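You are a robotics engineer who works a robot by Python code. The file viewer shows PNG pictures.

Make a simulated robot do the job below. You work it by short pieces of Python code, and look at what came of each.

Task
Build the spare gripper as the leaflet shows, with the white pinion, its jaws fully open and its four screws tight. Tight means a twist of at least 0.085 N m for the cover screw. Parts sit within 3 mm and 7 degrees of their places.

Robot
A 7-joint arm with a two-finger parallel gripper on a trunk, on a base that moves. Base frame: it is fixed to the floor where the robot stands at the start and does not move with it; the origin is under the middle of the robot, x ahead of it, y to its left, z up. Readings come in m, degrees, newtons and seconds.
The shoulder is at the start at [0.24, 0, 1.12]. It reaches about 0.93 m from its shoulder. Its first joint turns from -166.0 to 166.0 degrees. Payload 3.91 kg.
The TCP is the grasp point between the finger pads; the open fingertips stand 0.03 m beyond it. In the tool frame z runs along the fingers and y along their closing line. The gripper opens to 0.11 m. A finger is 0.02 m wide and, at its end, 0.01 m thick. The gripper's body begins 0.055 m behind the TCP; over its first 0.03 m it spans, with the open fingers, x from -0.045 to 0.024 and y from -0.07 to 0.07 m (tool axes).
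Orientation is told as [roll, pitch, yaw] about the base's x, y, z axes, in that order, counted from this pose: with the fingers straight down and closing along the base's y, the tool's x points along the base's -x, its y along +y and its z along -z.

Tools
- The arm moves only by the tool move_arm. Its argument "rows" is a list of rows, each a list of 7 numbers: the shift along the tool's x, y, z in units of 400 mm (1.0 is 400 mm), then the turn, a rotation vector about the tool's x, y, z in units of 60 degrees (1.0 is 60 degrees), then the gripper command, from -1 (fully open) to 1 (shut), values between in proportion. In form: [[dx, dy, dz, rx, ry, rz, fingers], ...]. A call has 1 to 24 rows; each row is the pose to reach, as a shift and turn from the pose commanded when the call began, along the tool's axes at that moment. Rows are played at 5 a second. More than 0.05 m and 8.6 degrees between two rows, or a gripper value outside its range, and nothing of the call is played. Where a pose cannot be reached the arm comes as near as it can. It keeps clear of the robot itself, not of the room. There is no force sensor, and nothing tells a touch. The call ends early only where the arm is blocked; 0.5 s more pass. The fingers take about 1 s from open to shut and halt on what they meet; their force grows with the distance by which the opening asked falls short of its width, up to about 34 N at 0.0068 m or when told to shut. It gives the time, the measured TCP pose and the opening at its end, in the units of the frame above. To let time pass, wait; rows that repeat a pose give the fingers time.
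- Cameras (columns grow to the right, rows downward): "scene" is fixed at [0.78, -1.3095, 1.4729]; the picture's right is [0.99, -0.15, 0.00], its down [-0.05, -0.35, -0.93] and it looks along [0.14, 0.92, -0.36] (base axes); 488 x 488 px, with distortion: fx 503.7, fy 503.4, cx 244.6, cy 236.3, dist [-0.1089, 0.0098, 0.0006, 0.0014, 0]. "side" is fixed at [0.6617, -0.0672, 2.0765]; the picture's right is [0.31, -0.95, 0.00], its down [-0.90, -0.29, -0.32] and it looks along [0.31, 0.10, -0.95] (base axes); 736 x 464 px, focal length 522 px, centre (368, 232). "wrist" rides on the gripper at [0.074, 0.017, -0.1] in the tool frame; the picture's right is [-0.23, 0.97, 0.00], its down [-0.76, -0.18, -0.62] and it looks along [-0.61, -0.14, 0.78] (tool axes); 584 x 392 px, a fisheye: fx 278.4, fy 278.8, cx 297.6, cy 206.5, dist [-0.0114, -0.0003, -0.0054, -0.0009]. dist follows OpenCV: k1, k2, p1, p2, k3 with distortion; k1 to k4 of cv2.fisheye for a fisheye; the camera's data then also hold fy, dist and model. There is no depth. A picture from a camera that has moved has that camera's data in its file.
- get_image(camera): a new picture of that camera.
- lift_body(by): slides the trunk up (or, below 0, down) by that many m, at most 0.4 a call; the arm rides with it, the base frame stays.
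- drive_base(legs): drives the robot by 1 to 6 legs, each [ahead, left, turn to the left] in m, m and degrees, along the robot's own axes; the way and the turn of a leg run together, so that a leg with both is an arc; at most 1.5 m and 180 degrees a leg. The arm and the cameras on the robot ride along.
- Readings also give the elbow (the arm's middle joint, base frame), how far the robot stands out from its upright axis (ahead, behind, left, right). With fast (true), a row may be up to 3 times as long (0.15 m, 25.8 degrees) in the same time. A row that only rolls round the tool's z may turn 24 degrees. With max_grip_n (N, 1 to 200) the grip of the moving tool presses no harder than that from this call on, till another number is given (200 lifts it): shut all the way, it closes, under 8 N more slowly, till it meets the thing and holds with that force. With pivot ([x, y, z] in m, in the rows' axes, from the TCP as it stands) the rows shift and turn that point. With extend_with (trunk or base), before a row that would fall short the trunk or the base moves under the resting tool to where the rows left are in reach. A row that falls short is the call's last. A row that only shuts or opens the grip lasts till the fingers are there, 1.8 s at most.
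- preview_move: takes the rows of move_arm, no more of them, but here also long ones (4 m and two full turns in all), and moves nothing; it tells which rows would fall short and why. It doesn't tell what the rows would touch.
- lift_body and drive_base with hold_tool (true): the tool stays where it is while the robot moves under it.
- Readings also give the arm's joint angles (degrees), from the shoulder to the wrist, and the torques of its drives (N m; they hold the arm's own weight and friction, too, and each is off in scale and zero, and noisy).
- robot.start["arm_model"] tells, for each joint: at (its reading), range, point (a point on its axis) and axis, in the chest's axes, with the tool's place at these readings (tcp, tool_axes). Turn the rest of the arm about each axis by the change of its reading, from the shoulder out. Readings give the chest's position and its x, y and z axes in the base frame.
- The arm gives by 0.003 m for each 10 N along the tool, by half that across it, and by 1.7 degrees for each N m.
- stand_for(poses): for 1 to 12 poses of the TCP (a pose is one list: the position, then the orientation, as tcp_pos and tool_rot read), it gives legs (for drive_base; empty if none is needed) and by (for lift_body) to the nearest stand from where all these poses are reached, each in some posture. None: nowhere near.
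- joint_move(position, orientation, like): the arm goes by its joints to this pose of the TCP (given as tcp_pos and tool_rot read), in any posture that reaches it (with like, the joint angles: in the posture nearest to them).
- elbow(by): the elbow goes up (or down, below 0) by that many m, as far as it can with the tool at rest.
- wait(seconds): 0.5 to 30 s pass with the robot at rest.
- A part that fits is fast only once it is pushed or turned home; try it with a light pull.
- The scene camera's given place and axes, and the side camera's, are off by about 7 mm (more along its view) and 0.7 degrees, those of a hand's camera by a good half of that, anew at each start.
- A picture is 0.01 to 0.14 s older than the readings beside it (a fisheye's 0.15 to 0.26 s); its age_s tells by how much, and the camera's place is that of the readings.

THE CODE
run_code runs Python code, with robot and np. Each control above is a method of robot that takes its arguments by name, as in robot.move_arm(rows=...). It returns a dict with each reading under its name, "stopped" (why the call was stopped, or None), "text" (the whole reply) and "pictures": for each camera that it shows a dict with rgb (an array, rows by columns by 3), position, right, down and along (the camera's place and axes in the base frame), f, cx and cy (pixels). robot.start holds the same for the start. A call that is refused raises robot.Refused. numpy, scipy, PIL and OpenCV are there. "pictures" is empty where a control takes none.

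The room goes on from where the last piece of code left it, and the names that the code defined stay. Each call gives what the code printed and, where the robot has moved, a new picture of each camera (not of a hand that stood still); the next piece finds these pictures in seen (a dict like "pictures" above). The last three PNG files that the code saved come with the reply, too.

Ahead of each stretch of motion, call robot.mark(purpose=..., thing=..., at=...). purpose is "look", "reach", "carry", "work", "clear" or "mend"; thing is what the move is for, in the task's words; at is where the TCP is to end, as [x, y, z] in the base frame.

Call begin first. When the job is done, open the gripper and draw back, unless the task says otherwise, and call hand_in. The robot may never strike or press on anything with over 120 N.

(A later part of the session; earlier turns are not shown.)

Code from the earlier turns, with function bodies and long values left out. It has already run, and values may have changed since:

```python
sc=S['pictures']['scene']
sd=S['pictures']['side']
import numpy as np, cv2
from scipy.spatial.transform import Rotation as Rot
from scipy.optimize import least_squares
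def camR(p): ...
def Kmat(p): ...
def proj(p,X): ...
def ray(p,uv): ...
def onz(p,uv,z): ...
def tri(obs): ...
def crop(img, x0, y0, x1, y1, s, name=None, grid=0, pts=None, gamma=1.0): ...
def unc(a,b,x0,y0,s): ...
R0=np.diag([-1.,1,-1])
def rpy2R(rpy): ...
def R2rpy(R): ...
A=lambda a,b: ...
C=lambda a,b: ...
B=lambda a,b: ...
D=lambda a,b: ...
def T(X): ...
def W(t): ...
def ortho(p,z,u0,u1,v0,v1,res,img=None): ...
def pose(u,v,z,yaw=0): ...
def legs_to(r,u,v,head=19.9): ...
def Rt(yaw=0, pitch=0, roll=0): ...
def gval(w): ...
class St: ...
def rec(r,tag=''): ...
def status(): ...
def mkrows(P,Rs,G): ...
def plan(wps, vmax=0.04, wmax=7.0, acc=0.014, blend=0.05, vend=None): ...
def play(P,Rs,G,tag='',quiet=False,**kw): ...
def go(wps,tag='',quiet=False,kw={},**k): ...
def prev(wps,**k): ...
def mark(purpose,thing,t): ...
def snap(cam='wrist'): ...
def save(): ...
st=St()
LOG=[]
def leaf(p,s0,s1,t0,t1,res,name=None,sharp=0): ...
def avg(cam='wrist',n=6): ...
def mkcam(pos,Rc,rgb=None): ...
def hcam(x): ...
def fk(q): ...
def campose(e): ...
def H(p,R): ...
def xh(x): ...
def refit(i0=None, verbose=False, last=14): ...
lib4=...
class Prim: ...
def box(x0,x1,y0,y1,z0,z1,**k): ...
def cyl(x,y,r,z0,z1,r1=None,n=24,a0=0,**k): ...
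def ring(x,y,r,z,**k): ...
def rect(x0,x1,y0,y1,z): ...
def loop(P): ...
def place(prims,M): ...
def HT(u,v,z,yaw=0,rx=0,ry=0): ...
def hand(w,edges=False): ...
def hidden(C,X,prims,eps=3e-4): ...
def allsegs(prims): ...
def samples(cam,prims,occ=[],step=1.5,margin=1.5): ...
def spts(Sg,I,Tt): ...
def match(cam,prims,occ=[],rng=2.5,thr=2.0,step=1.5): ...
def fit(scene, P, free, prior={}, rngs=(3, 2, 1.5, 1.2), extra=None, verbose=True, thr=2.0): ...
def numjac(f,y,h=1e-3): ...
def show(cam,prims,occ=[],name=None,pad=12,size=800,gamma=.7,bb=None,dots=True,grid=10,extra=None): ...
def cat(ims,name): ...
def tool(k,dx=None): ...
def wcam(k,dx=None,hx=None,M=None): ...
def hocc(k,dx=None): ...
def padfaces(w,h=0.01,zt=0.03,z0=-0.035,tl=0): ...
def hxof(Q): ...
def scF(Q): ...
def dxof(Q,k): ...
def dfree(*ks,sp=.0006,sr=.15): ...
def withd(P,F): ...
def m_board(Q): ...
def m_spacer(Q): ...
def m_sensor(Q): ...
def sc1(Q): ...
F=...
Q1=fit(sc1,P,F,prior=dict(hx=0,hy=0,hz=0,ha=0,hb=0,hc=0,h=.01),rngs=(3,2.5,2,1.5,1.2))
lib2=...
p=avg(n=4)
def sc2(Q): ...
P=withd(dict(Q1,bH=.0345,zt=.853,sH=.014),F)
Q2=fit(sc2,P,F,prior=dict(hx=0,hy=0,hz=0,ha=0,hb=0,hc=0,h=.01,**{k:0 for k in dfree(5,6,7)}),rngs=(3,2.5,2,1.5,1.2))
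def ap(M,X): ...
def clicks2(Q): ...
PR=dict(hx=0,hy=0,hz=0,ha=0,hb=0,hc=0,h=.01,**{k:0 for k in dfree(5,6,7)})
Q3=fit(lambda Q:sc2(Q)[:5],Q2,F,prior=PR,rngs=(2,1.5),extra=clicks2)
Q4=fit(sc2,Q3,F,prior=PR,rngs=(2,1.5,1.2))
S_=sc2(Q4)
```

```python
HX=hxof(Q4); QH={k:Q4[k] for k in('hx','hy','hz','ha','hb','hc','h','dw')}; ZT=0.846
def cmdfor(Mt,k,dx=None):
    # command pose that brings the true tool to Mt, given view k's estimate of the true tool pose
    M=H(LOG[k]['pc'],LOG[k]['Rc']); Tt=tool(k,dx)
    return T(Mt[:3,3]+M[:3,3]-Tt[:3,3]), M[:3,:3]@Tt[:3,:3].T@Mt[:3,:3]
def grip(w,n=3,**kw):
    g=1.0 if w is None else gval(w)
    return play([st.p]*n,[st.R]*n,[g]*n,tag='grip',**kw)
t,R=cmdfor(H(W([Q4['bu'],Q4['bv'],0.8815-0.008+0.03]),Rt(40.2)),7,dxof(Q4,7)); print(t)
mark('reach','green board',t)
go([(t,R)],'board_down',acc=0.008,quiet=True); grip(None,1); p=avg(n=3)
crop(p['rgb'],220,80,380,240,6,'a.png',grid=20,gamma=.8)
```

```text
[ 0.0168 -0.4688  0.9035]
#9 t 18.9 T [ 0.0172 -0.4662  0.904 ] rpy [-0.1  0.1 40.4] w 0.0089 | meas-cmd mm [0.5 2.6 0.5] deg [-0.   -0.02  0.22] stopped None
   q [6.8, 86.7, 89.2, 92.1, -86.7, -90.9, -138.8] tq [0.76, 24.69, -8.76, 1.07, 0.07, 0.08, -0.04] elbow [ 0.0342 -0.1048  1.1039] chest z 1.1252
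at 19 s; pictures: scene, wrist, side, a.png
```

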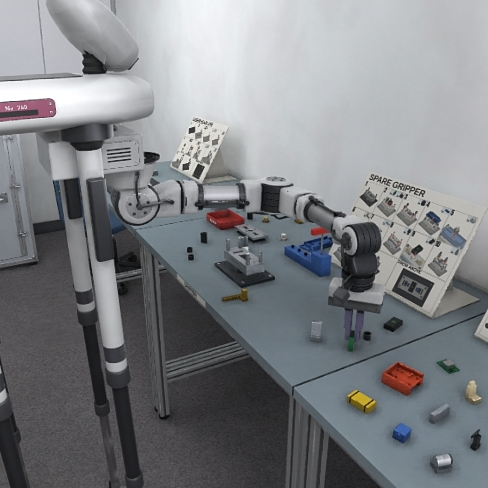

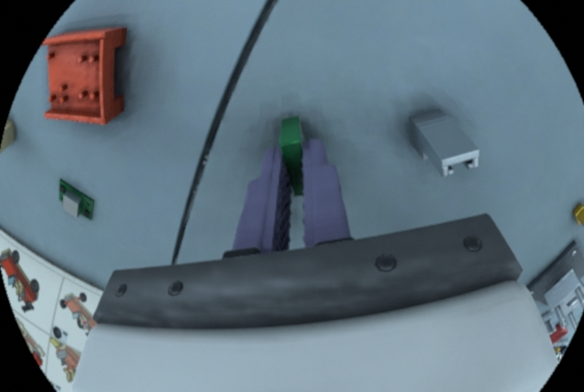

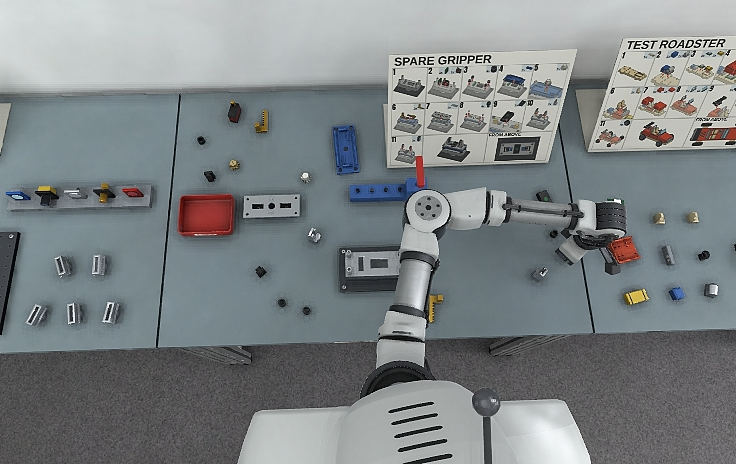

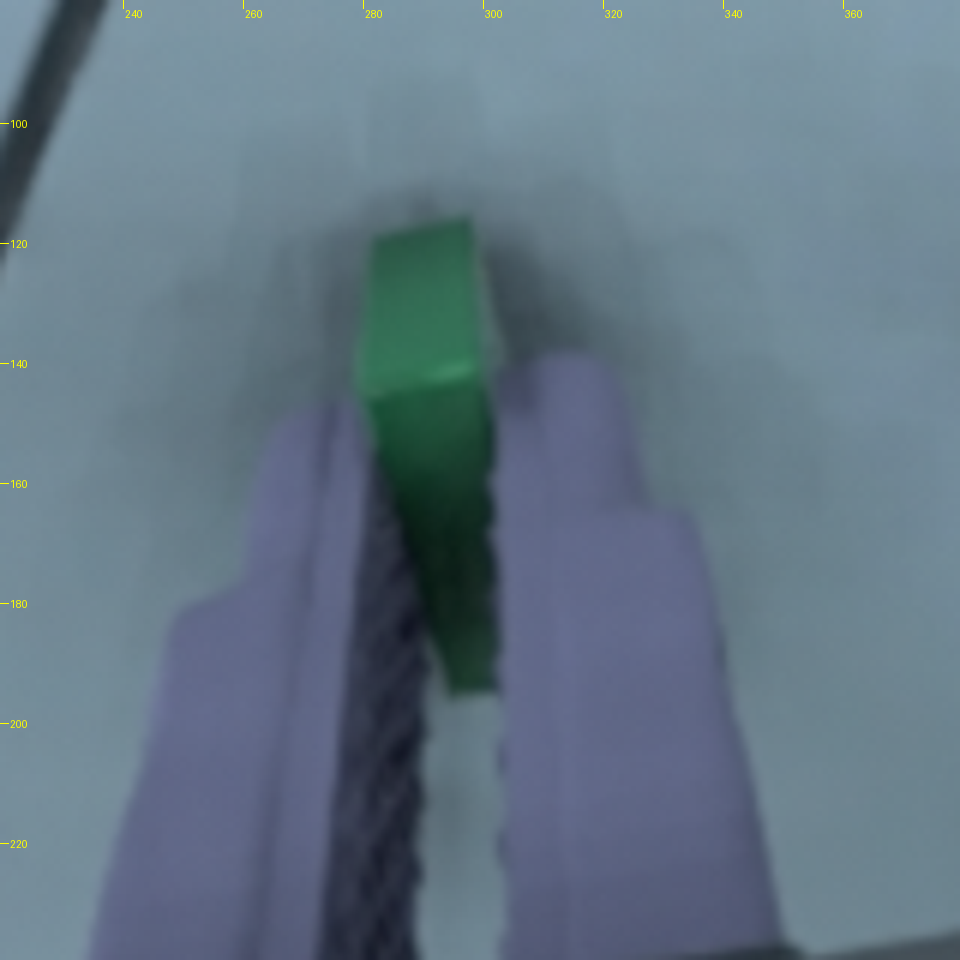

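```python
X,er=tri([(sc,A(612,648)),(sd,C(806,445))]); print('housing top',T(X),er)
X,er=tri([(sc,A(618,725)),(sc,A(618,725)),(sd,C(790,465))]); print(T(X))
print(T(onz(sd,np.array([C(335,270),C(388,408),C(452,292),C(632,376)]),0.904)))
t0=T(st.p)
w1=[(t0+[0,0,0.06],None),([-0.005,-0.25,1.01],Rt(33)),([0.0,-0.045,1.01],Rt(22))]
prev(w1+[([0,0.033,1.0],Rt(0))])
mark('carry','green board',[0,0.033,1.0])
go(w1,'fix_far'); p=avg(n=4)
go([([0,0.033,0.995],Rt(0))],'fix_hover'); p=avg(n=4); refit(verbose=True,last=7)
crop(LOG[-2]['pics']['wrist']['rgb'],200,0,520,240,5,'a.png',grid=20,gamma=.8); crop(p['rgb'],110,0,430,240,5,'b.png',grid=20,gamma=.8)
```

```text
housing top [-0.0289 -0.0698  0.9017] [array([ 0.34, -0.1 ]), array([-0.14,  0.4 ])]
[-0.026  -0.0681  0.8709]
[[ 0.0173  0.0378  0.904 ]
 [-0.0164  0.0264  0.904 ]
 [ 0.011   0.0106  0.904 ]
 [-0.0107 -0.0305  0.904 ]]
18 rows; every row is in reach
#10 t 22.5 T [ 0.     -0.0434  1.0105] rpy [-0.3  0.  22.4] w 0.0089 | meas-cmd mm [0.  1.6 0.5] deg [-0.28 -0.11  0.4 ] stopped None
   q [-62.2, 78.9, 70.9, 137.6, -96.5, -110.7, -96.7] tq [1.62, 17.27, -6.03, -0.05, 0.04, 0.06, -0.05] elbow [-0.1266  0.271   1.0803] chest z 1.1402
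#11 t 24.2 T [-0.0013  0.0357  0.9943] rpy [ 0.3 -0.2  0.1] w 0.0088 | meas-cmd mm [-1.3  2.7 -0.7] deg [ 0.3 -0.2  0.1] stopped None
   q [-79.0, 90.5, 76.2, 136.6, -100.1, -99.2, -58.2] tq [0.56, 16.62, -6.1, -0.23, 0.07, 0.02, 0.06] elbow [-0.2166  0.3173  1.1346] chest z 1.1249
[[-0.55 -1.16 -0.3   0.17  0.01 -0.04]
 [ 0.03 -1.88 -0.9   0.04 -0.07 -0.21]
 [-1.87  0.08  0.75  0.04  0.05  0.15]
 [-0.74 -1.04  0.12 -0.15  0.01  0.  ]
 [ 0.57 -0.59  0.02 -0.02  0.01 -0.17]
 [ 1.97 -1.22  1.09 -0.09  0.08 -0.18]
 [-0.6   1.57  0.53  0.06  0.11  0.1 ]
 [-0.6   1.67  0.53  0.01  0.03  0.1 ]
 [ 0.13  0.94 -0.79 -0.06 -0.03 -0.04]
 [ 0.21  0.92  0.74 -0.21 -0.16  0.28]
 [ 1.96 -1.01 -0.05 -0.29 -0.13  0.33]
 [-1.3   1.53 -0.43  0.36 -0.04 -0.02]
 [ 0.78  0.17 -1.29  0.34  0.13  0.08]]
shift [-0.8696  0.5361 -0.2696] [-0.0079 -0.0424  0.1181]
at 24 s; pictures: scene, wrist, side, a.png, b.png
```

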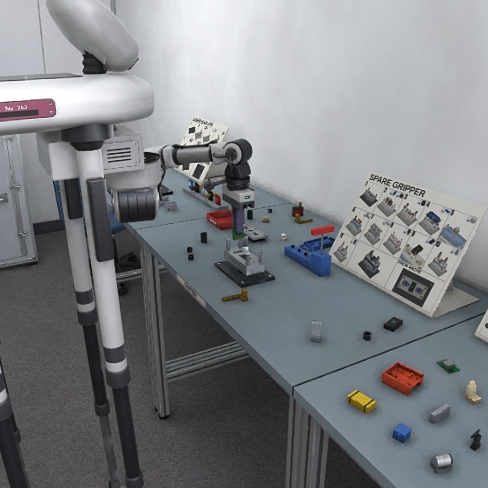

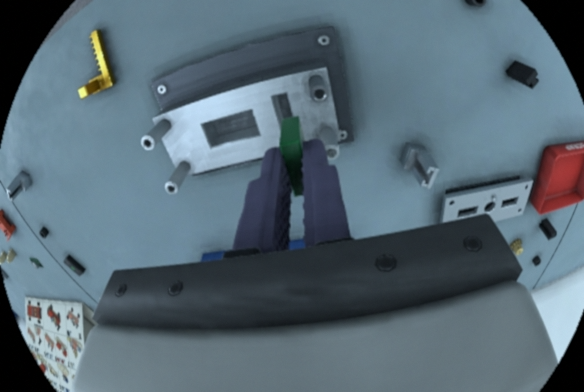

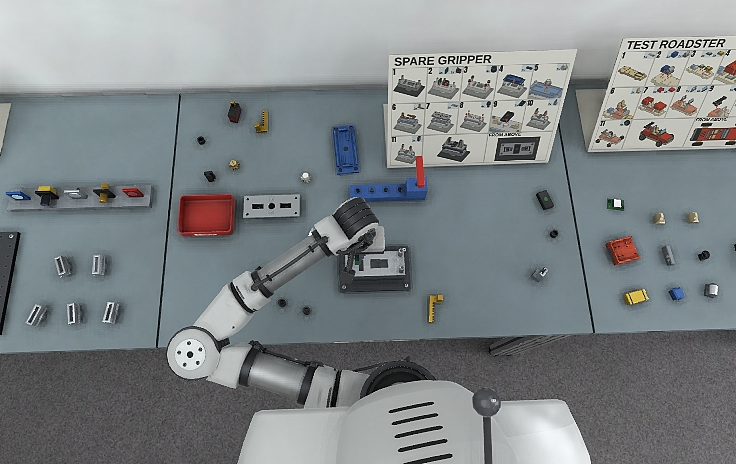

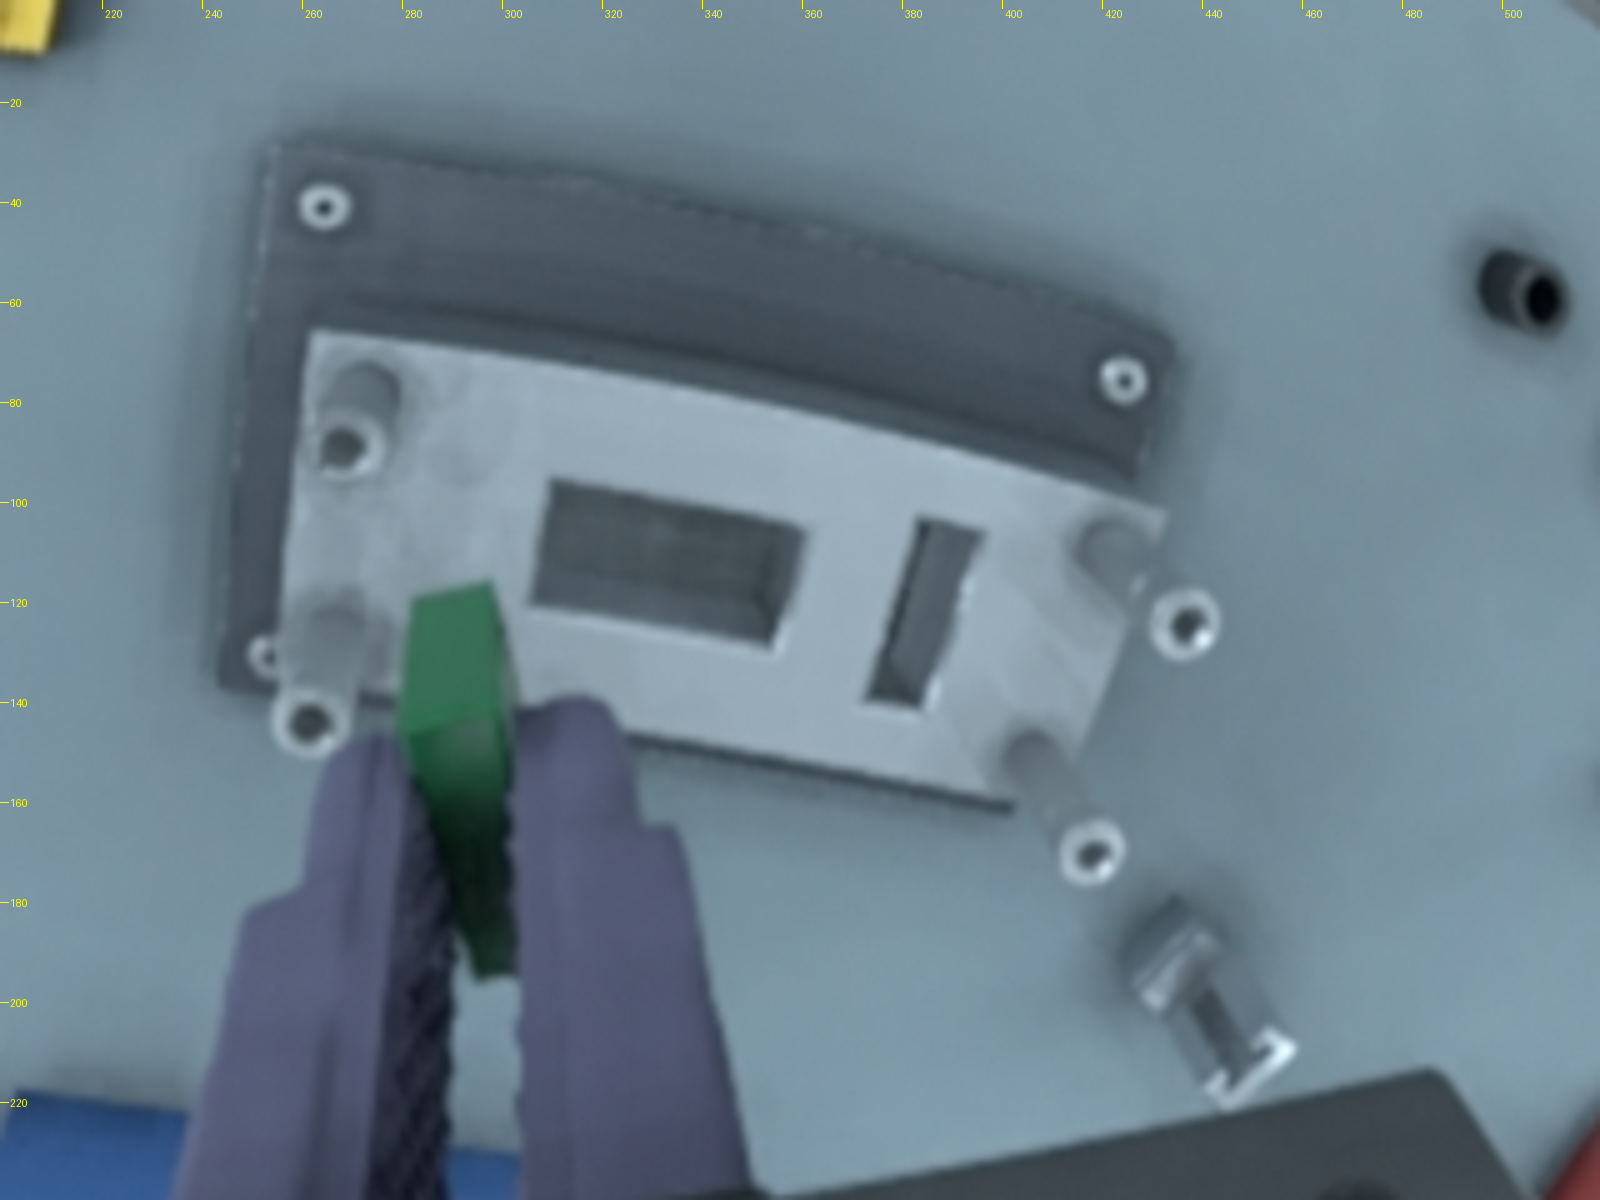

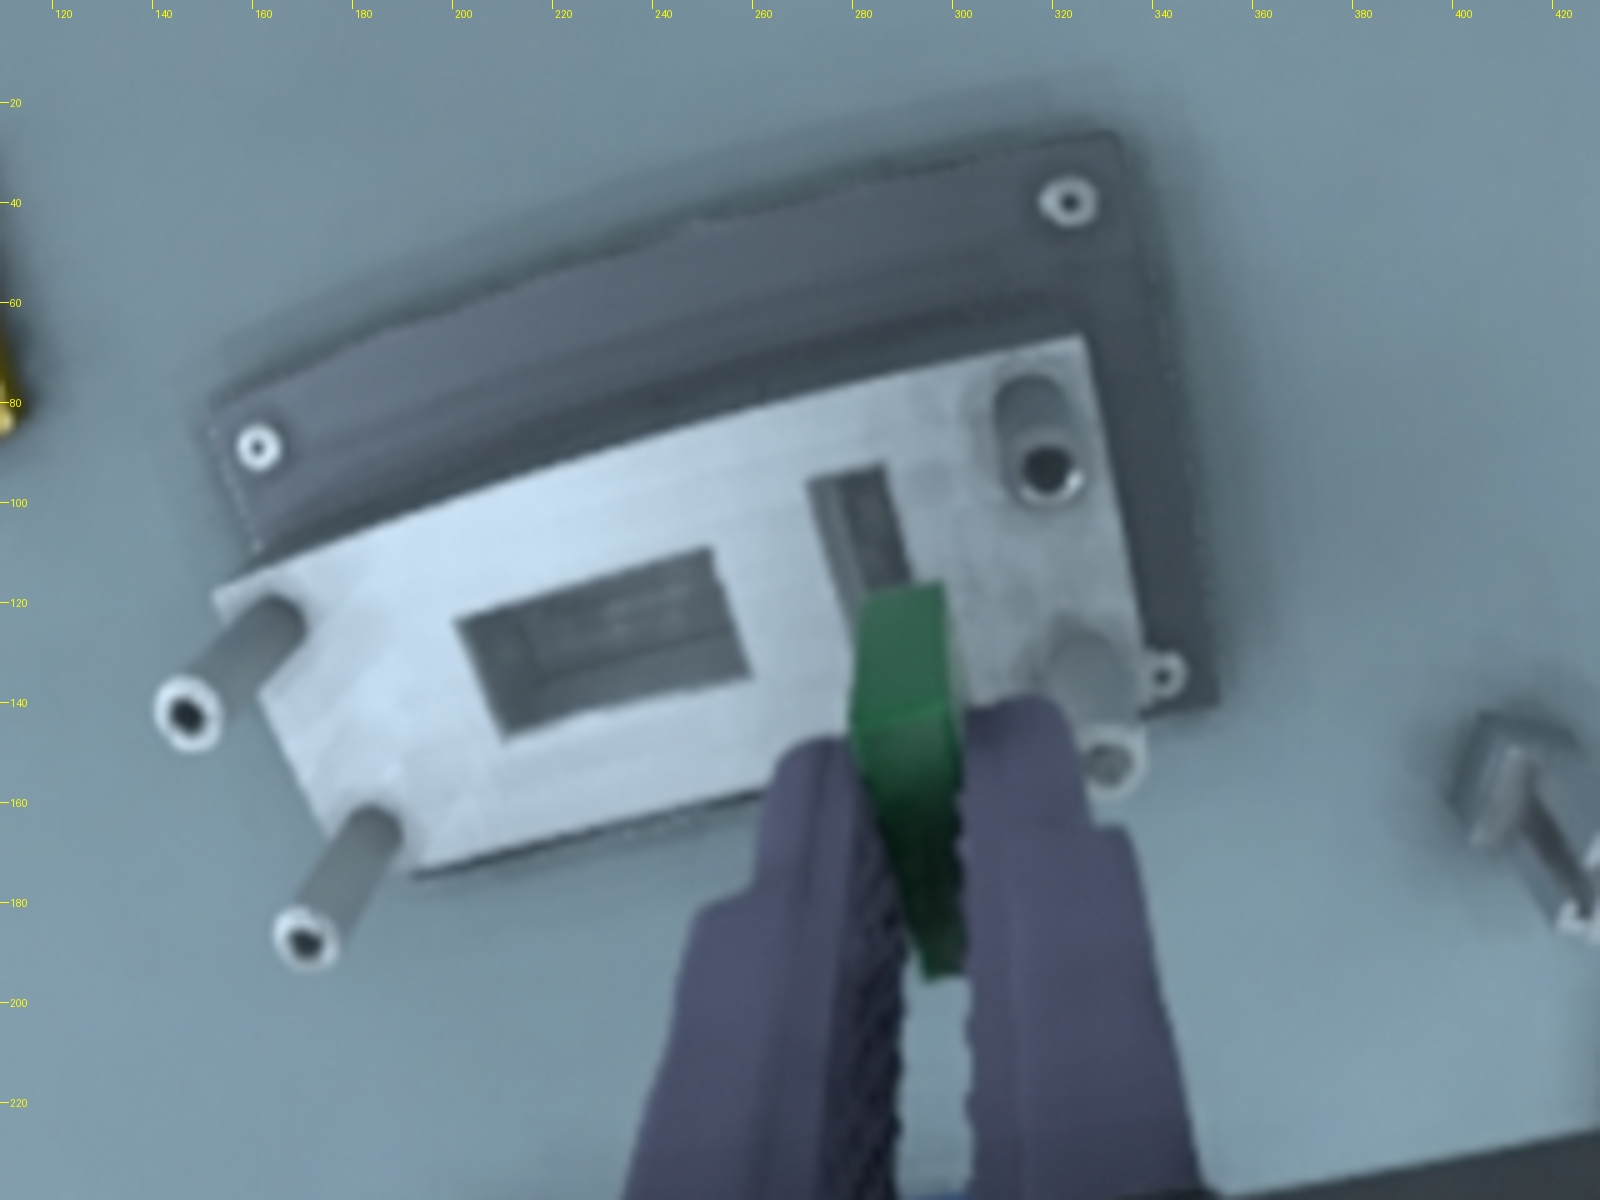

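```python
def m_fix(Q,pockets=True):
    a,b=Q['pa'],Q['pb']; o=[box(-Q['fW'],Q['fW'],-Q['fL'],Q['fL'],-.028,0,use='t')]
    for x in(-a,a):
        for y in(-b,b): o+=[cyl(x,y,Q['pR'],0,Q['ph'],use='t'),ring(x,y,Q['pr'],Q['ph'])]
    for x in(-Q['oa'],Q['oa']):
        for y in(-Q['ob'],Q['ob']): o+=[ring(x,y,Q['oR'],Q['oz'],n=16),ring(x,y,Q['or'],Q['oz'],n=12)]
    if pockets: o+=[rect(-Q['mW'],Q['mW'],Q['m0'],Q['m1'],0),rect(-Q['kW'],Q['kW'],Q['k0'],Q['k1'],0)]
    return o
def Mfix(Q): return HT(Q['fu'],Q['fv'],Q['fz'],Q['fyaw'])
def fixpts(Q):
    a,b,h=Q['pa'],Q['pb'],Q['ph']; d={}
    for n,(sx,sy) in {'--':(-1,-1),'-+':(-1,1),'++':(1,1),'+-':(1,-1)}.items():
        d['post'+n]=[sx*a,sy*b,h]; d['bolt'+n]=[sx*Q['oa'],sy*Q['ob'],Q['oz']]; d['top'+n]=[sx*Q['fW'],sy*Q['fL'],0]
        d['mot'+n]=[sx*Q['mW'],Q['m1'] if sy>0 else Q['m0'],0]; d['slot'+n]=[sx*Q['kW'],Q['k1'] if sy>0 else Q['k0'],0]
    return d
CK={10:{k:unc(*v,200,0,5) for k,v in {'bolt--':(324,207),'bolt-+':(1124,380),'bolt+-':(270,656),'post--':(343,447),'post+-':(310,723),'post-+':(1186,624),'post++':(1092,853),'top--':(311,330),'top-+':(1166,513),'mot--':(551,477),'mot-+':(808,528),'mot++':(775,651),'mot+-':(529,603),'slot--':(918,514),'slot-+':(986,534),'slot++':(923,711),'slot+-':(863,701)}.items()},
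11:{k:unc(*v,110,0,5) for k,v in {'bolt--':(258,447),'bolt-+':(1069,202),'bolt++':(1162,676),'post--':(187,715),'post+-':(306,941),'post-+':(1048,470),'post++':(1108,763),'top--':(212,594),'top-+':(1084,336),'mot--':(454,621),'mot-+':(711,545),'mot++':(753,677),'mot+-':(503,742),'slot--':(805,481),'slot-+':(886,462)}.items()}}
def ckfix(Q):
    d=fixpts(Q); M=Mfix(Q); o=[]
    for k,c in CK.items(): o.append(proj(wcam(k,dxof(Q,k),hxof(Q)),ap(M,[d[n] for n in c]))-np.array(list(c.values())))
    return np.concatenate(o).ravel()/.4
FF=dict(fu=.01,fv=.01,fz=.01,fyaw=3,pa=.002,pb=.002,ph=.005,pR=.002,pr=.002,oa=.003,ob=.003,oz=.01,oR=.002,fW=.003,fL=.003,mW=.003,m0=.003,m1=.003,kW=.003,k0=.003,k1=.003); FF['or']=.001
PF=dict(fu=0,fv=0,fz=.903,fyaw=0,pa=.02,pb=.06,ph=.031,pR=.005,pr=.0027,oa=.045,ob=.075,oz=-.046,oR=.0045,fW=.03,fL=.069,mW=.011,m0=-.031,m1=.011,kW=.017,k0=.027,k1=.038); PF['or']=.0017
FH=dict(hx=.004,hy=.004,hz=.004,ha=.4,hb=.4,hc=.4,h=.0005,dw=.001)
def scfing(Q): return [(wcam(k,hx=hxof(Q),M=np.eye(4)),padfaces(w+Q['dw'],Q['h'],z0=-.03),hand(w+.003)) for k,w in((1,.1102),(5,.0604),(7,.0306))]
F={**FH,**FF,**dfree(10,11,sp=.001,sr=.2)}; P=withd({**Q4,**PF},F); PR=dict(hx=0,hy=0,hz=0,ha=0,hb=0,hc=0,h=.01,**{k:0 for k in dfree(5,6,7,10,11)})
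Q5=fit(scfing,P,F,prior=PR,rngs=(1.5,1.5),extra=ckfix); print(np.round(ckfix(Q5)*.4,1))
def Mheld(Q,pre='g'): return H([Q[pre+'x'],Q[pre+'y'],Q[pre+'z']],R0@Rot.from_euler('xyz',[Q.get(pre+'a',0),Q.get(pre+'b',0),Q.get(pre+'c',0)],degrees=True).as_matrix())
Q5.update(gx=0,gy=0,gz=.057,bH=.035,bL=.032,bT=.01)
def sc3(Q): return scfing(Q)+[(wcam(k,dxof(Q,k),hxof(Q)),place(m_fix(Q),Mfix(Q)),hocc(k,dxof(Q,k))+place(m_board(Q),tool(k,dxof(Q,k))@Mheld(Q))) for k in(10,11)]
Q6=fit(sc3,Q5,F,prior={**PR,**PF},rngs=(1.5,1.2,1.0))
S_=sc3(Q6); show(*S_[3],bb=[235,20,455,190],size=1100,name='a.png'); show(*S_[4],bb=[130,20,360,200],size=1100,name='b.png')
```

```text
hx=-0.0042(0.0002) hy=0.0009(0.0001) hz=0.0007(0.0002) ha=0.4421(0.0444) hb=-0.2946(0.1115) hc=0.1369(0.0549) h=0.0097(0.0000) dw=0.0010(0.0001) fu=-0.0041(0.0010) fv=-0.0067(0.0007) fz=0.9028(0.0023) fyaw=-0.1014(0.1631) pa=0.0200(0.0002) pb=0.0598(0.0006) ph=0.0325(0.0005) pR=0.0050(0.0020) pr=0.0027(0.0020) oa=0.0437(0.0005) ob=0.0736(0.0008) oz=-0.0403(0.0008) oR=0.0045(0.0020) fW=0.0286(0.0004) fL=0.0689(0.0008) mW=0.0108(0.0002) m0=-0.0306(0.0004) m1=0.0107(0.0002) kW=0.0167(0.0002) k0=0.0270(0.0004) k1=0.0386(0.0005) or=0.0017(0.0010) dx10=-0.0004(0.0007) dy10=-0.0002(0.0009) dz10=0.0001(0.0007) ra10=0.0657(0.1472) rb10=-0.0226(0.1554) rc10=0.1813(0.1529) dx11=0.0005(0.0007) dy11=0.0003(0.0009) dz11=-0.0001(0.0007) ra11=0.1956(0.1490) rb11=-0.0018(0.1549) rc11=-0.1566(0.1529)
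  n 212 mad 0.19;  n 248 mad 0.29;  n 244 mad 0.30;
[ 0.  -0.2 -0.2  0.   0.5  0.  -0.1  0.   0.  -0.2  0.  -0.2 -0.  -0.1  0.   0.1  0.1  0.  -0.2  0.1  0.6 -0.1  0.5 -0.2 -0.7  0.6 -0.   0.3 -0.4 -0.3  0.3
  0.5 -0.3 -0.2 -0.1  0.1  0.3  0.1  0.2 -0.  -0.1  0.   0.   0.2 -0.1  0.  -0.1 -0.  -0.1 -0.2 -0.   0.2  0.3 -0.2 -0.5  0.3 -0.4 -0.1  0.5 -0.4  0.3  0.
  0.1  0. ]
hx=-0.0042(0.0002) hy=0.0010(0.0001) hz=0.0006(0.0002) ha=0.4402(0.0440) hb=-0.2570(0.1016) hc=0.1567(0.0552) h=0.0096(0.0000) dw=0.0010(0.0001) fu=-0.0028(0.0010) fv=-0.0057(0.0007) fz=0.9026(0.0022) fyaw=-0.0819(0.1526) pa=0.0200(0.0002) pb=0.0602(0.0006) ph=0.0321(0.0004) pR=0.0057(0.0001) pr=0.0028(0.0000) oa=0.0440(0.0005) ob=0.0741(0.0008) oz=-0.0412(0.0006) oR=0.0043(0.0001) fW=0.0292(0.0003) fL=0.0692(0.0007) mW=0.0110(0.0001) m0=-0.0308(0.0003) m1=0.0112(0.0002) kW=0.0172(0.0002) k0=0.0271(0.0003) k1=0.0382(0.0004) or=0.0014(0.0001) dx10=0.0005(0.0007) dy10=0.0006(0.0009) dz10=0.0002(0.0007) ra10=-0.0046(0.1009) rb10=0.0418(0.1175) rc10=0.1650(0.1435) dx11=0.0014(0.0007) dy11=0.0016(0.0009) dz11=0.0003(0.0007) ra11=0.2108(0.1006) rb11=0.0268(0.1157) rc11=-0.1207(0.1434)
  n 201 mad 0.12;  n 217 mad 0.20;  n 219 mad 0.28;  n 630 mad 0.18;  n 615 mad 0.11;
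at 24 s; pictures: a.png, b.png
```

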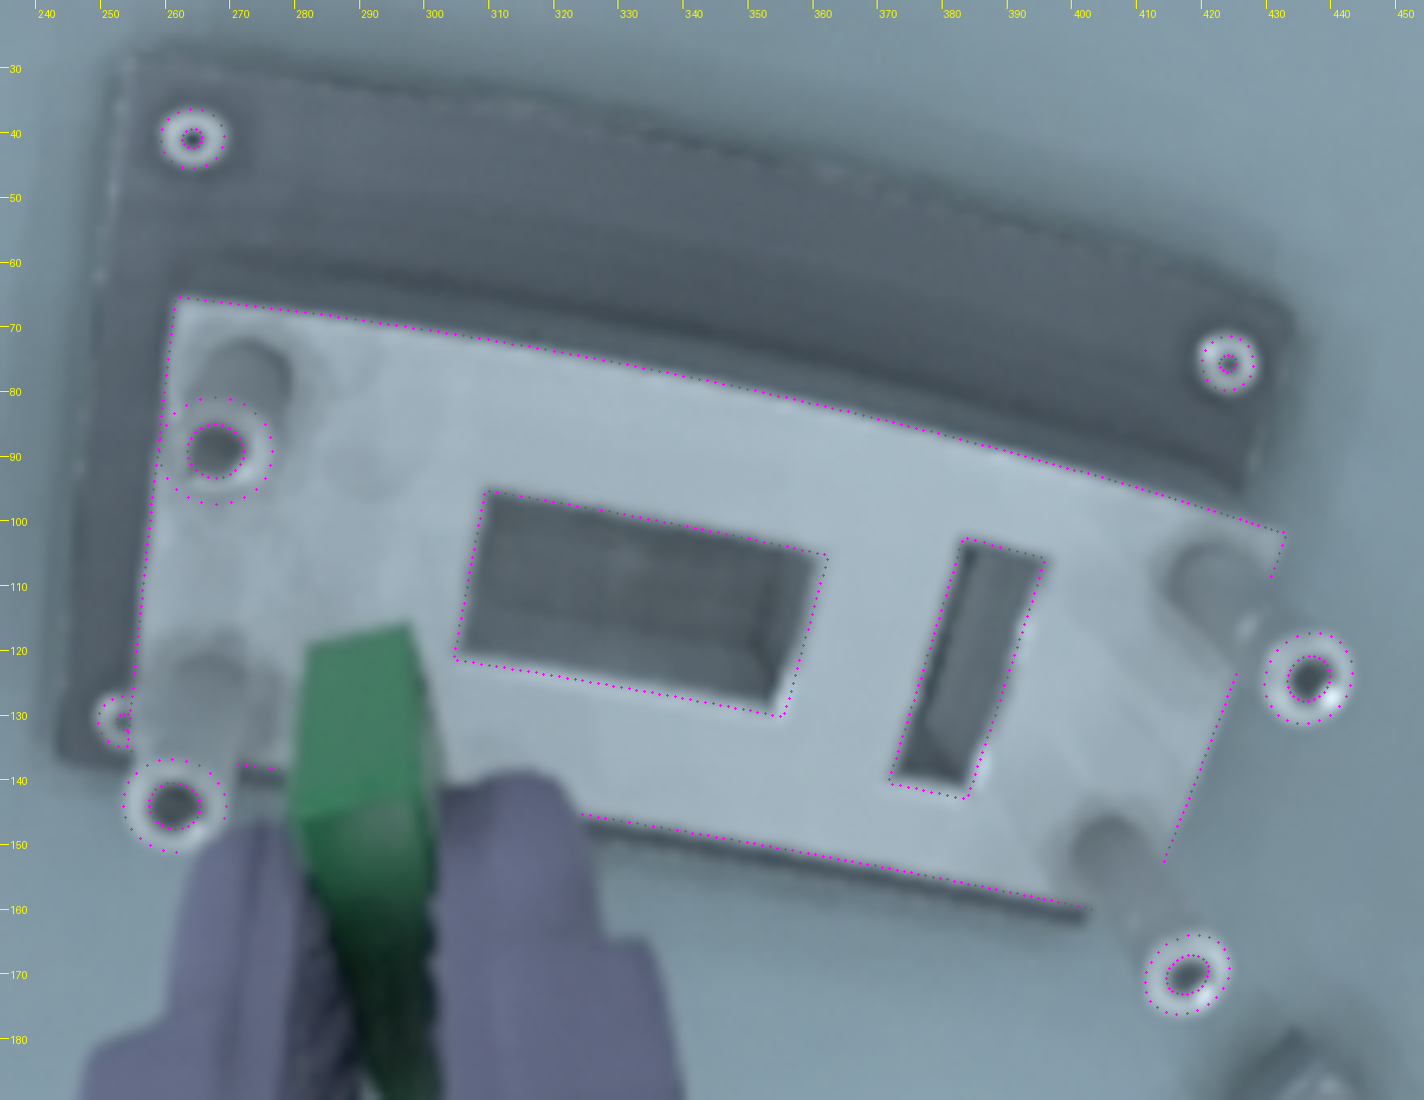

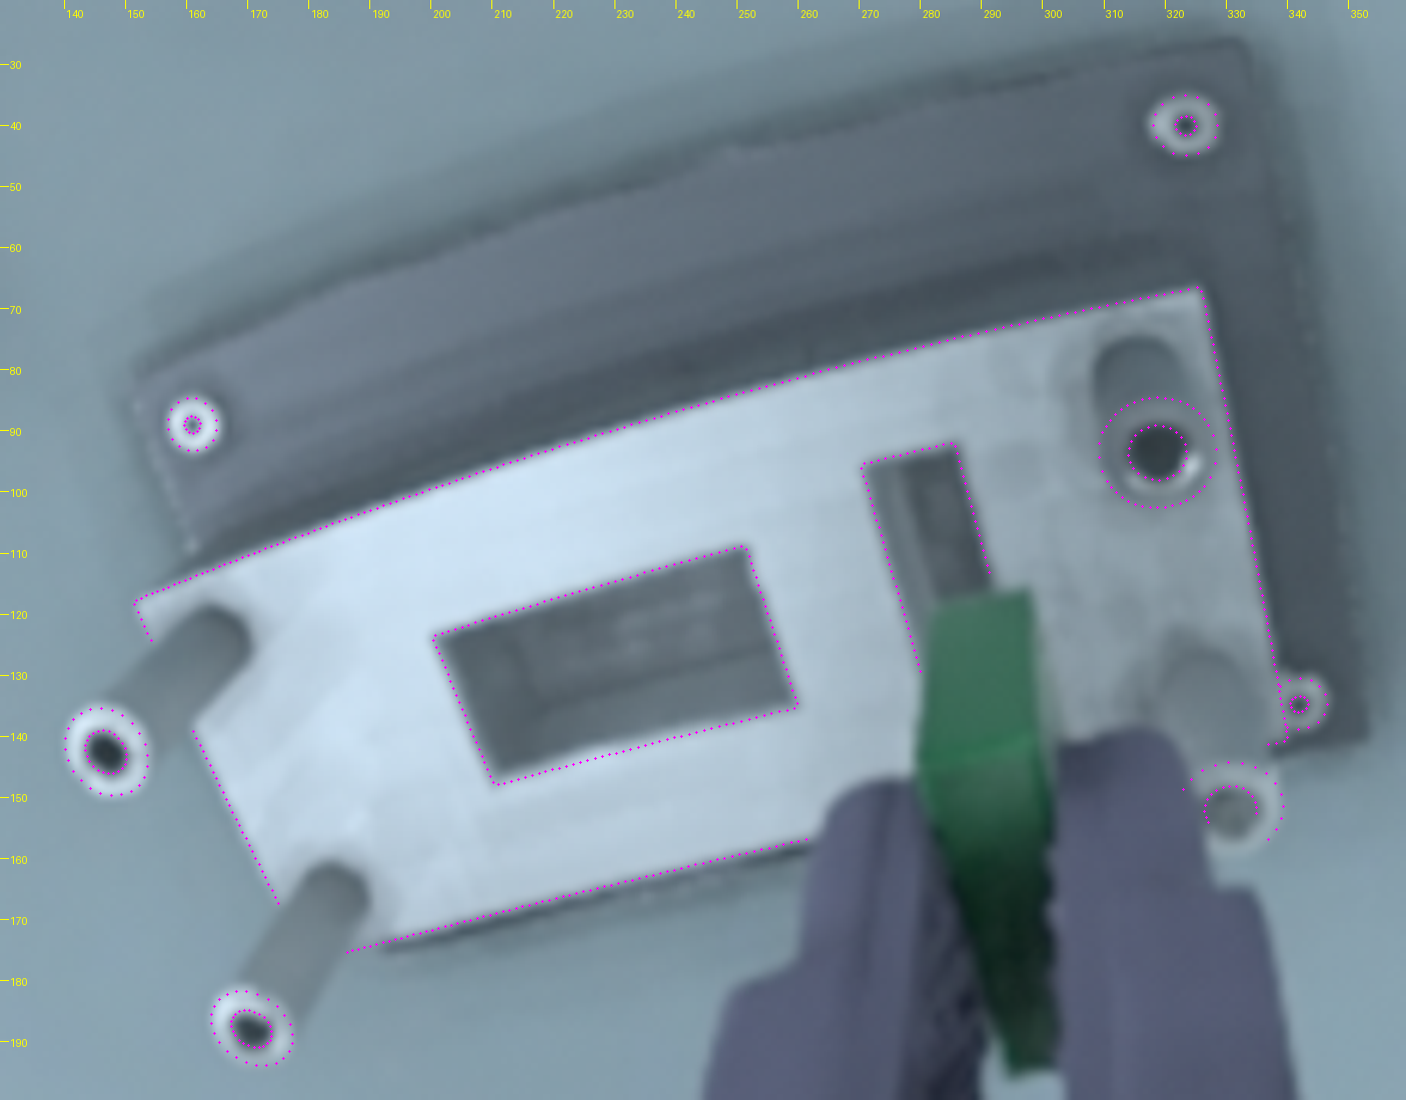

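```python
lib4=lib4.replace("im=np.asarray(cam['rgb'],np.float32); pr=0","im=(np.clip(np.asarray(cam['rgb'],np.float32),0,255)/255)**GAM[0]; pr=0")
lib4=lib4.replace("g=np.linalg.norm(pr[:,10:]-pr[:,:-10],axis=2)/1.732; oo=o[5:-5]","mu=np.clip(pr.mean((1,2)),1e-3,1)[:,None]; g=np.linalg.norm(pr[:,10:]-pr[:,:-10],axis=2)/1.732*255/GAM[0]*mu**(1/GAM[0]-1); oo=o[5:-5]")
lib4=lib4.replace("order=3,mode='nearest')","order=3,mode='nearest',prefilter=False)").replace("; pr=0\n","; pr=0\n    im=np.stack([spline_filter(im[...,c],3) for c in range(3)],-1)\n").replace("gaussian_filter\n","gaussian_filter, spline_filter\nGAM=[2.2]\n")
open('lib4.py','w').write(lib4); exec(lib4)
F={**FH,**FF,**dfree(10,11,sp=.001,sr=.2)}; F['pb']=1e-5; PF['pb']=.06
Q7=fit(sc3,Q6,F,prior={**PR,**PF},rngs=(1.5,1.2,1.0))
HX=hxof(Q7)
def scB(Q): return [(wcam(k,M=np.eye(4)),place(m_board(Q),Mheld(Q)),hand(LOG[k]['w']+.001)) for k in(9,10,11)]
Qb=fit(scB,dict(Q7,gx=0,gy=0,gz=.0575,ga=0,gb=0,gc=0),dict(gx=.002,gy=.001,gz=.001,ga=.5,gb=.5,gc=.3,bL=.0004,bT=.0004,bH=.001),rngs=(3,2,1.5,1.2))
scC=avg('scene',8)
cat([show(*scB(Qb)[1],size=900),crop(scC['rgb'],215,205,265,265,15,gamma=.7)],'a.png')
```

```text
hx=-0.0041(0.0002) hy=0.0009(0.0001) hz=0.0005(0.0002) ha=0.4139(0.0430) hb=-0.2980(0.1002) hc=0.1500(0.0544) h=0.0098(0.0000) dw=0.0009(0.0001) fu=-0.0028(0.0007) fv=-0.0056(0.0007) fz=0.9031(0.0008) fyaw=-0.0832(0.1523) pa=0.0200(0.0000) pb=0.0600(0.0000) ph=0.0323(0.0002) pR=0.0056(0.0000) pr=0.0031(0.0000) oa=0.0439(0.0001) ob=0.0739(0.0002) oz=-0.0411(0.0003) oR=0.0040(0.0001) fW=0.0289(0.0000) fL=0.0689(0.0001) mW=0.0112(0.0001) m0=-0.0310(0.0001) m1=0.0114(0.0001) kW=0.0173(0.0001) k0=0.0267(0.0001) k1=0.0384(0.0001) or=0.0017(0.0001) dx10=0.0008(0.0007) dy10=0.0008(0.0007) dz10=0.0002(0.0007) ra10=-0.0670(0.1002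) rb10=0.0605(0.1166) rc10=0.1514(0.1435) dx11=0.0017(0.0007) dy11=0.0015(0.0007) dz11=0.0004(0.0007) ra11=0.2494(0.0995) rb11=0.0832(0.1153) rc11=-0.1054(0.1434)
  n 200 mad 0.10;  n 230 mad 0.20;  n 224 mad 0.21;  n 655 mad 0.20;  n 627 mad 0.11;
gx=-0.0020(0.0004) gy=-0.0007(0.0001) gz=0.0566(0.0009) ga=-1.0648(0.1618) gb=-0.2485(0.3457) gc=-0.0514(0.1772) bL=0.0324(0.0003) bT=0.0101(0.0001) bH=0.0350(0.0005)
  n 83 mad 0.20;  n 69 mad 0.20;  n 72 mad 0.35;
at 24 s; pictures: a.png
```

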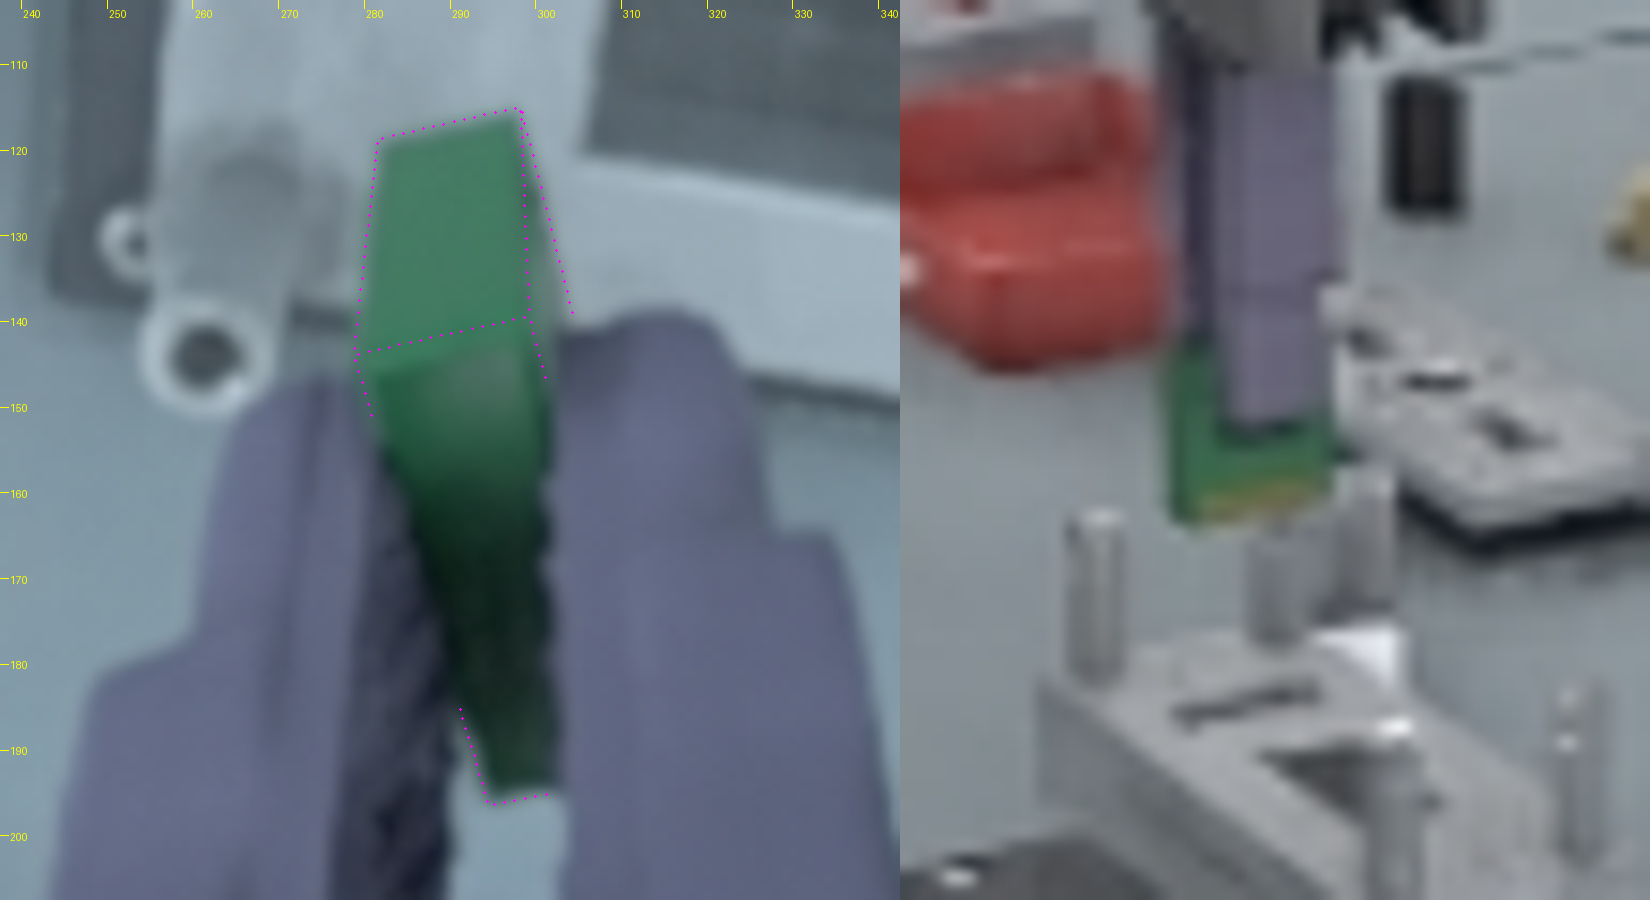

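```python
d=fixpts(Q7); Mf=Mfix(Q7); fp=lambda n:ap(Mf,d[n])
spW=W([.0743,-.4574,ZT+.013]); snW=W([.1657,-.4476,ZT+.0133])
def fcam(base,x,rgb=None):
    Rc=camR(base)@Rot.from_rotvec(x[3:6]).as_matrix().T
    return dict(base,position=base['position']+x[:3],right=Rc[0],down=Rc[1],along=Rc[2],rgb=base['rgb'] if rgb is None else rgb)
obs={'scene':[(fp('bolt-+'),A(390,627)),(fp('bolt--'),A(580,776)),(fp('bolt+-'),A(798,725)),(fp('post-+'),A(463,437)),(fp('post--'),A(624,548)),(fp('post+-'),A(724,527)),(fp('post++'),A(560,415)),(spW,B(697,477)),(snW,B(932,375))],
'side':[(fp('bolt-+'),C(190,570)),(fp('bolt--'),C(814,553)),(fp('bolt+-'),C(793,196)),(fp('bolt++'),C(185,214)),(fp('post-+'),C(240,392)),(fp('post--'),C(770,376)),(fp('post+-'),C(760,205)),(fp('post++'),C(236,218)),(spW,(554.2,232.1)),(snW,(545.4,198.4))]}
FX={}
for n,base in(('scene',sc),('side',sd)):
    f=lambda x:np.r_[np.concatenate([proj(fcam(base,x),X)-uv for X,uv in obs[n]])/.3,x[:3]/.005,x[3:]/.008]
    s=least_squares(f,np.zeros(6),x_scale=1e-3); FX[n]=s.x; print(n,s.x[:3]*1000,np.degrees(s.x[3:]),np.round(s.fun[:-6]*.3,1))
def scam(p): return fcam(sc,FX['scene'],p['rgb'])
def dcam(p): return fcam(sd,FX['side'],p['rgb'])
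Mt=tool(11,dxof(Q7,11))
pr=place(m_fix(Q7),Mf)+place(m_board(Qb),Mt@Mheld(Qb))+place(hand(.0095,True),Mt)
cat([show(scam(scC),pr,bb=[215,205,270,280],size=1200),show(scam(scC),pr,bb=[215,205,270,280],size=1200,dots=False)],'a.png')
```

```text
scene [ -2.0671 -12.3754  -1.5781] [ 0.3019  0.2818 -0.2062] [ 0.5 -0.7 -0.  -0.6 -0.1 -0.8  0.1  0.5 -0.5  0.2 -0.5  0.1 -0.1  0.9  0.1  0.7  0.4 -0.2]
side [-4.1769  3.6433  3.964 ] [-0.4967 -0.1017 -0.0339] [ 0.2 -0.1 -0.3 -0.3 -0.2  0.2  0.   0.2  0.  -0.2 -0.1 -0.1 -0.1  0.1  0.   0.3  0.4  0.1 -0.  -0.2]
at 24 s; pictures: a.png
```

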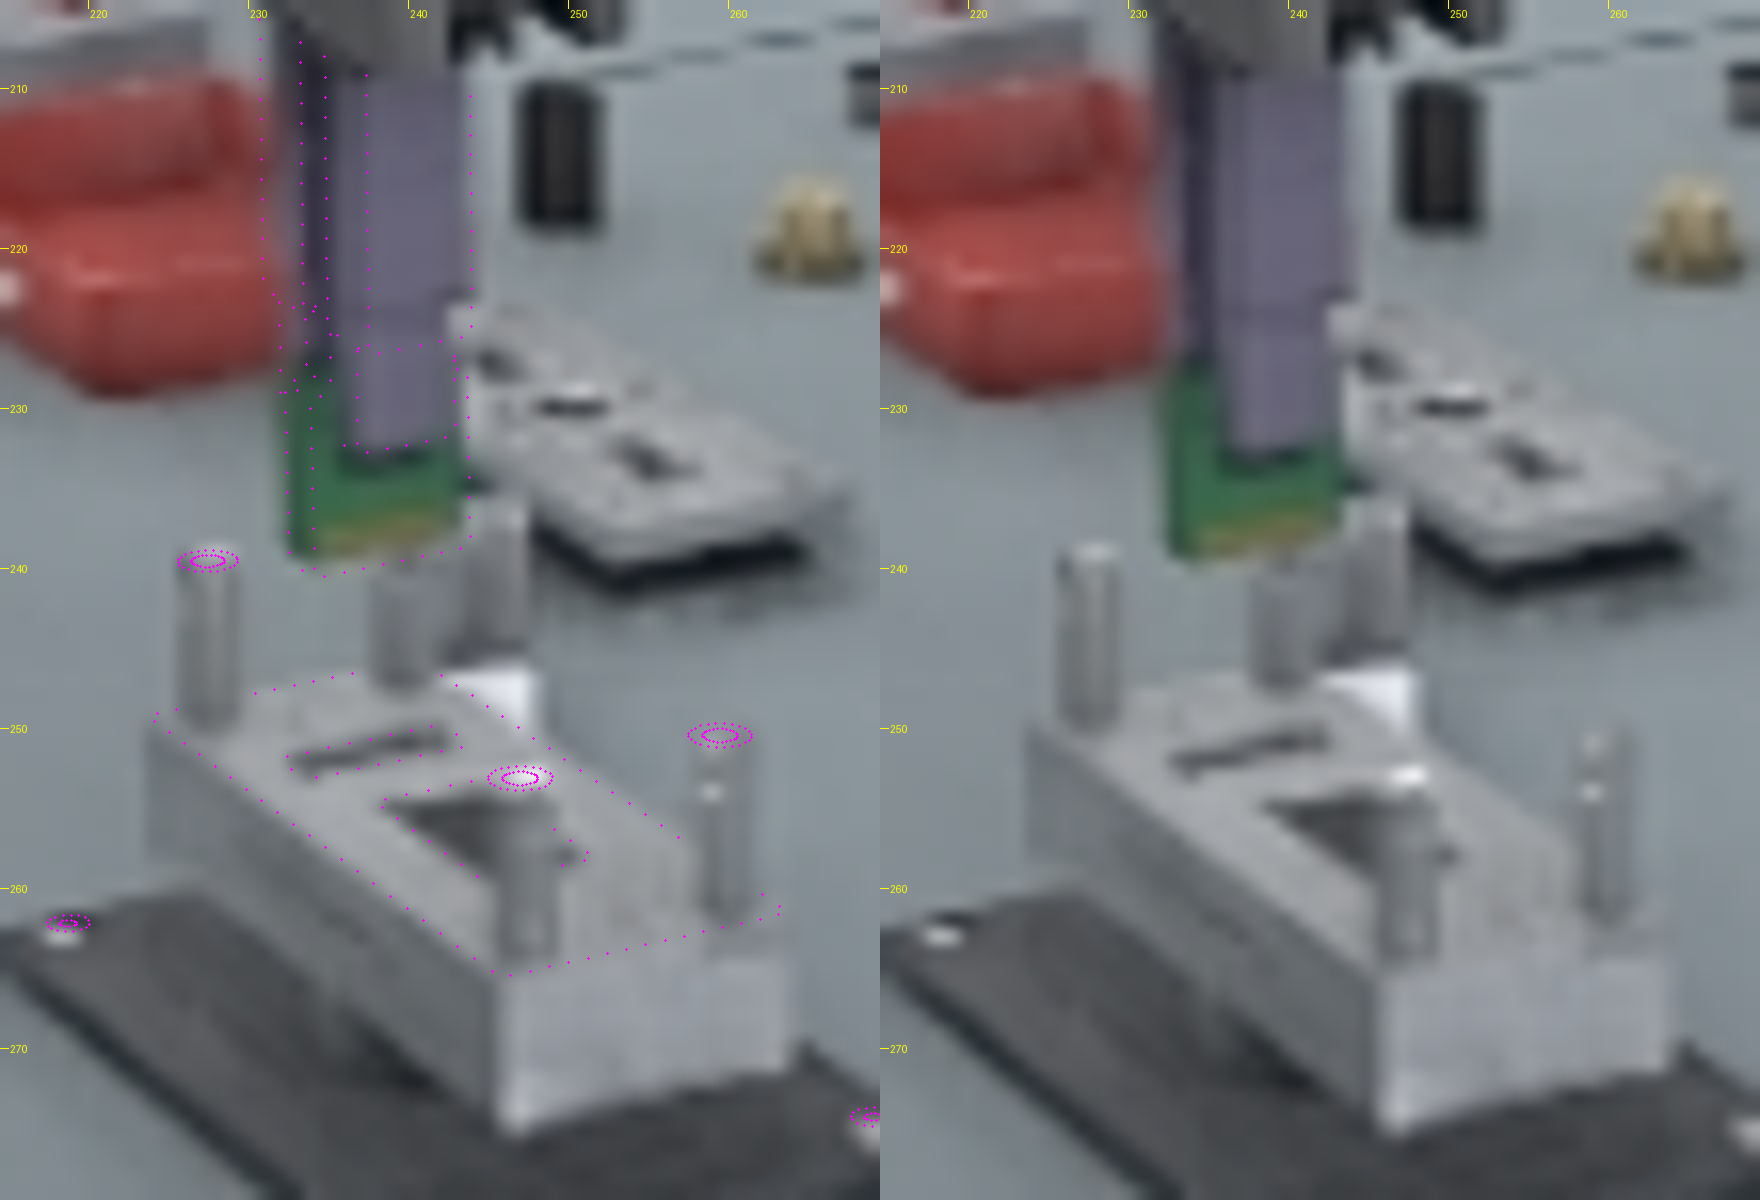

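```python
c11=wcam(11,dxof(Q7,11)); Mi=np.linalg.inv(Mf)
for dpt in(.018,.022,.026): print(dpt,proj(c11,ap(Mf,[[Q7['mW'],Q7['m0'],-dpt],[-Q7['kW'],Q7['k0'],-dpt],[0,Q7['k0'],-dpt]])).round(1).tolist())
crop(c11['rgb'],190,85,310,155,12,'a.png',grid=10,gamma=.7)
Qb=fit(scB,dict(Qb,gz=.055,ga=0,gb=0,gc=0,bH=.035,bL=.032,gx=-.0013),dict(gx=.002,gy=.001,gz=.0003,ga=.3,gb=.3,gc=.2,bL=.001,bT=.0004,bH=.001),rngs=(2,1.5,1.2))
QF={k:Q7[k] for k in list(FF)}; QH={k:Q7[k] for k in FH}
def toolfor(Mpart,Mh):
    # true tool pose that puts the held part at Mpart
    return Mpart@np.linalg.inv(Mh)
Mh=Mheld(dict(Qb,ga=0,gb=0,gc=0))
t,R=cmdfor(toolfor(Mf@H([0,.0326,.004],np.eye(3)),Mh),11,dxof(Q7,11)); print(t)
mark('carry','green board',t)
go([(t,R)],'board_over',acc=0.01); p=avg(n=4); k=len(LOG)-1
```

```text
0.018 [[215.8, 138.7], [272.0, 89.0], [277.8, 109.3]]
0.022 [[217.0, 136.7], [272.5, 87.7], [278.1, 107.7]]
0.026 [[218.1, 134.8], [272.9, 86.5], [278.5, 106.2]]
gx=-0.0006(0.0002) gy=-0.0004(0.0001) gz=0.0550(0.0003) ga=0.2362(0.1484) gb=0.2297(0.2577) gc=-0.0794(0.1642) bL=0.0306(0.0002) bT=0.0097(0.0001) bH=0.0365(0.0004)
  n 82 mad 0.22;  n 83 mad 0.22;  n 67 mad 0.31;
[-0.005   0.0259  0.9618]
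#12 t 25.2 T [-0.0065  0.0255  0.9618] rpy [-0.2  0.1  0.2] w 0.0088 | meas-cmd mm [-1.5 -0.4  0. ] deg [0.05 0.18 0.18] stopped None
   q [-78.8, 87.9, 81.1, 138.5, -95.5, -97.3, -59.7] tq [0.87, 16.44, -6.58, 0.32, 0.07, 0.07, 0.0] elbow [-0.2133  0.3161  1.116 ] chest z 1.1249
at 25 s; pictures: scene, wrist, side, a.png
```

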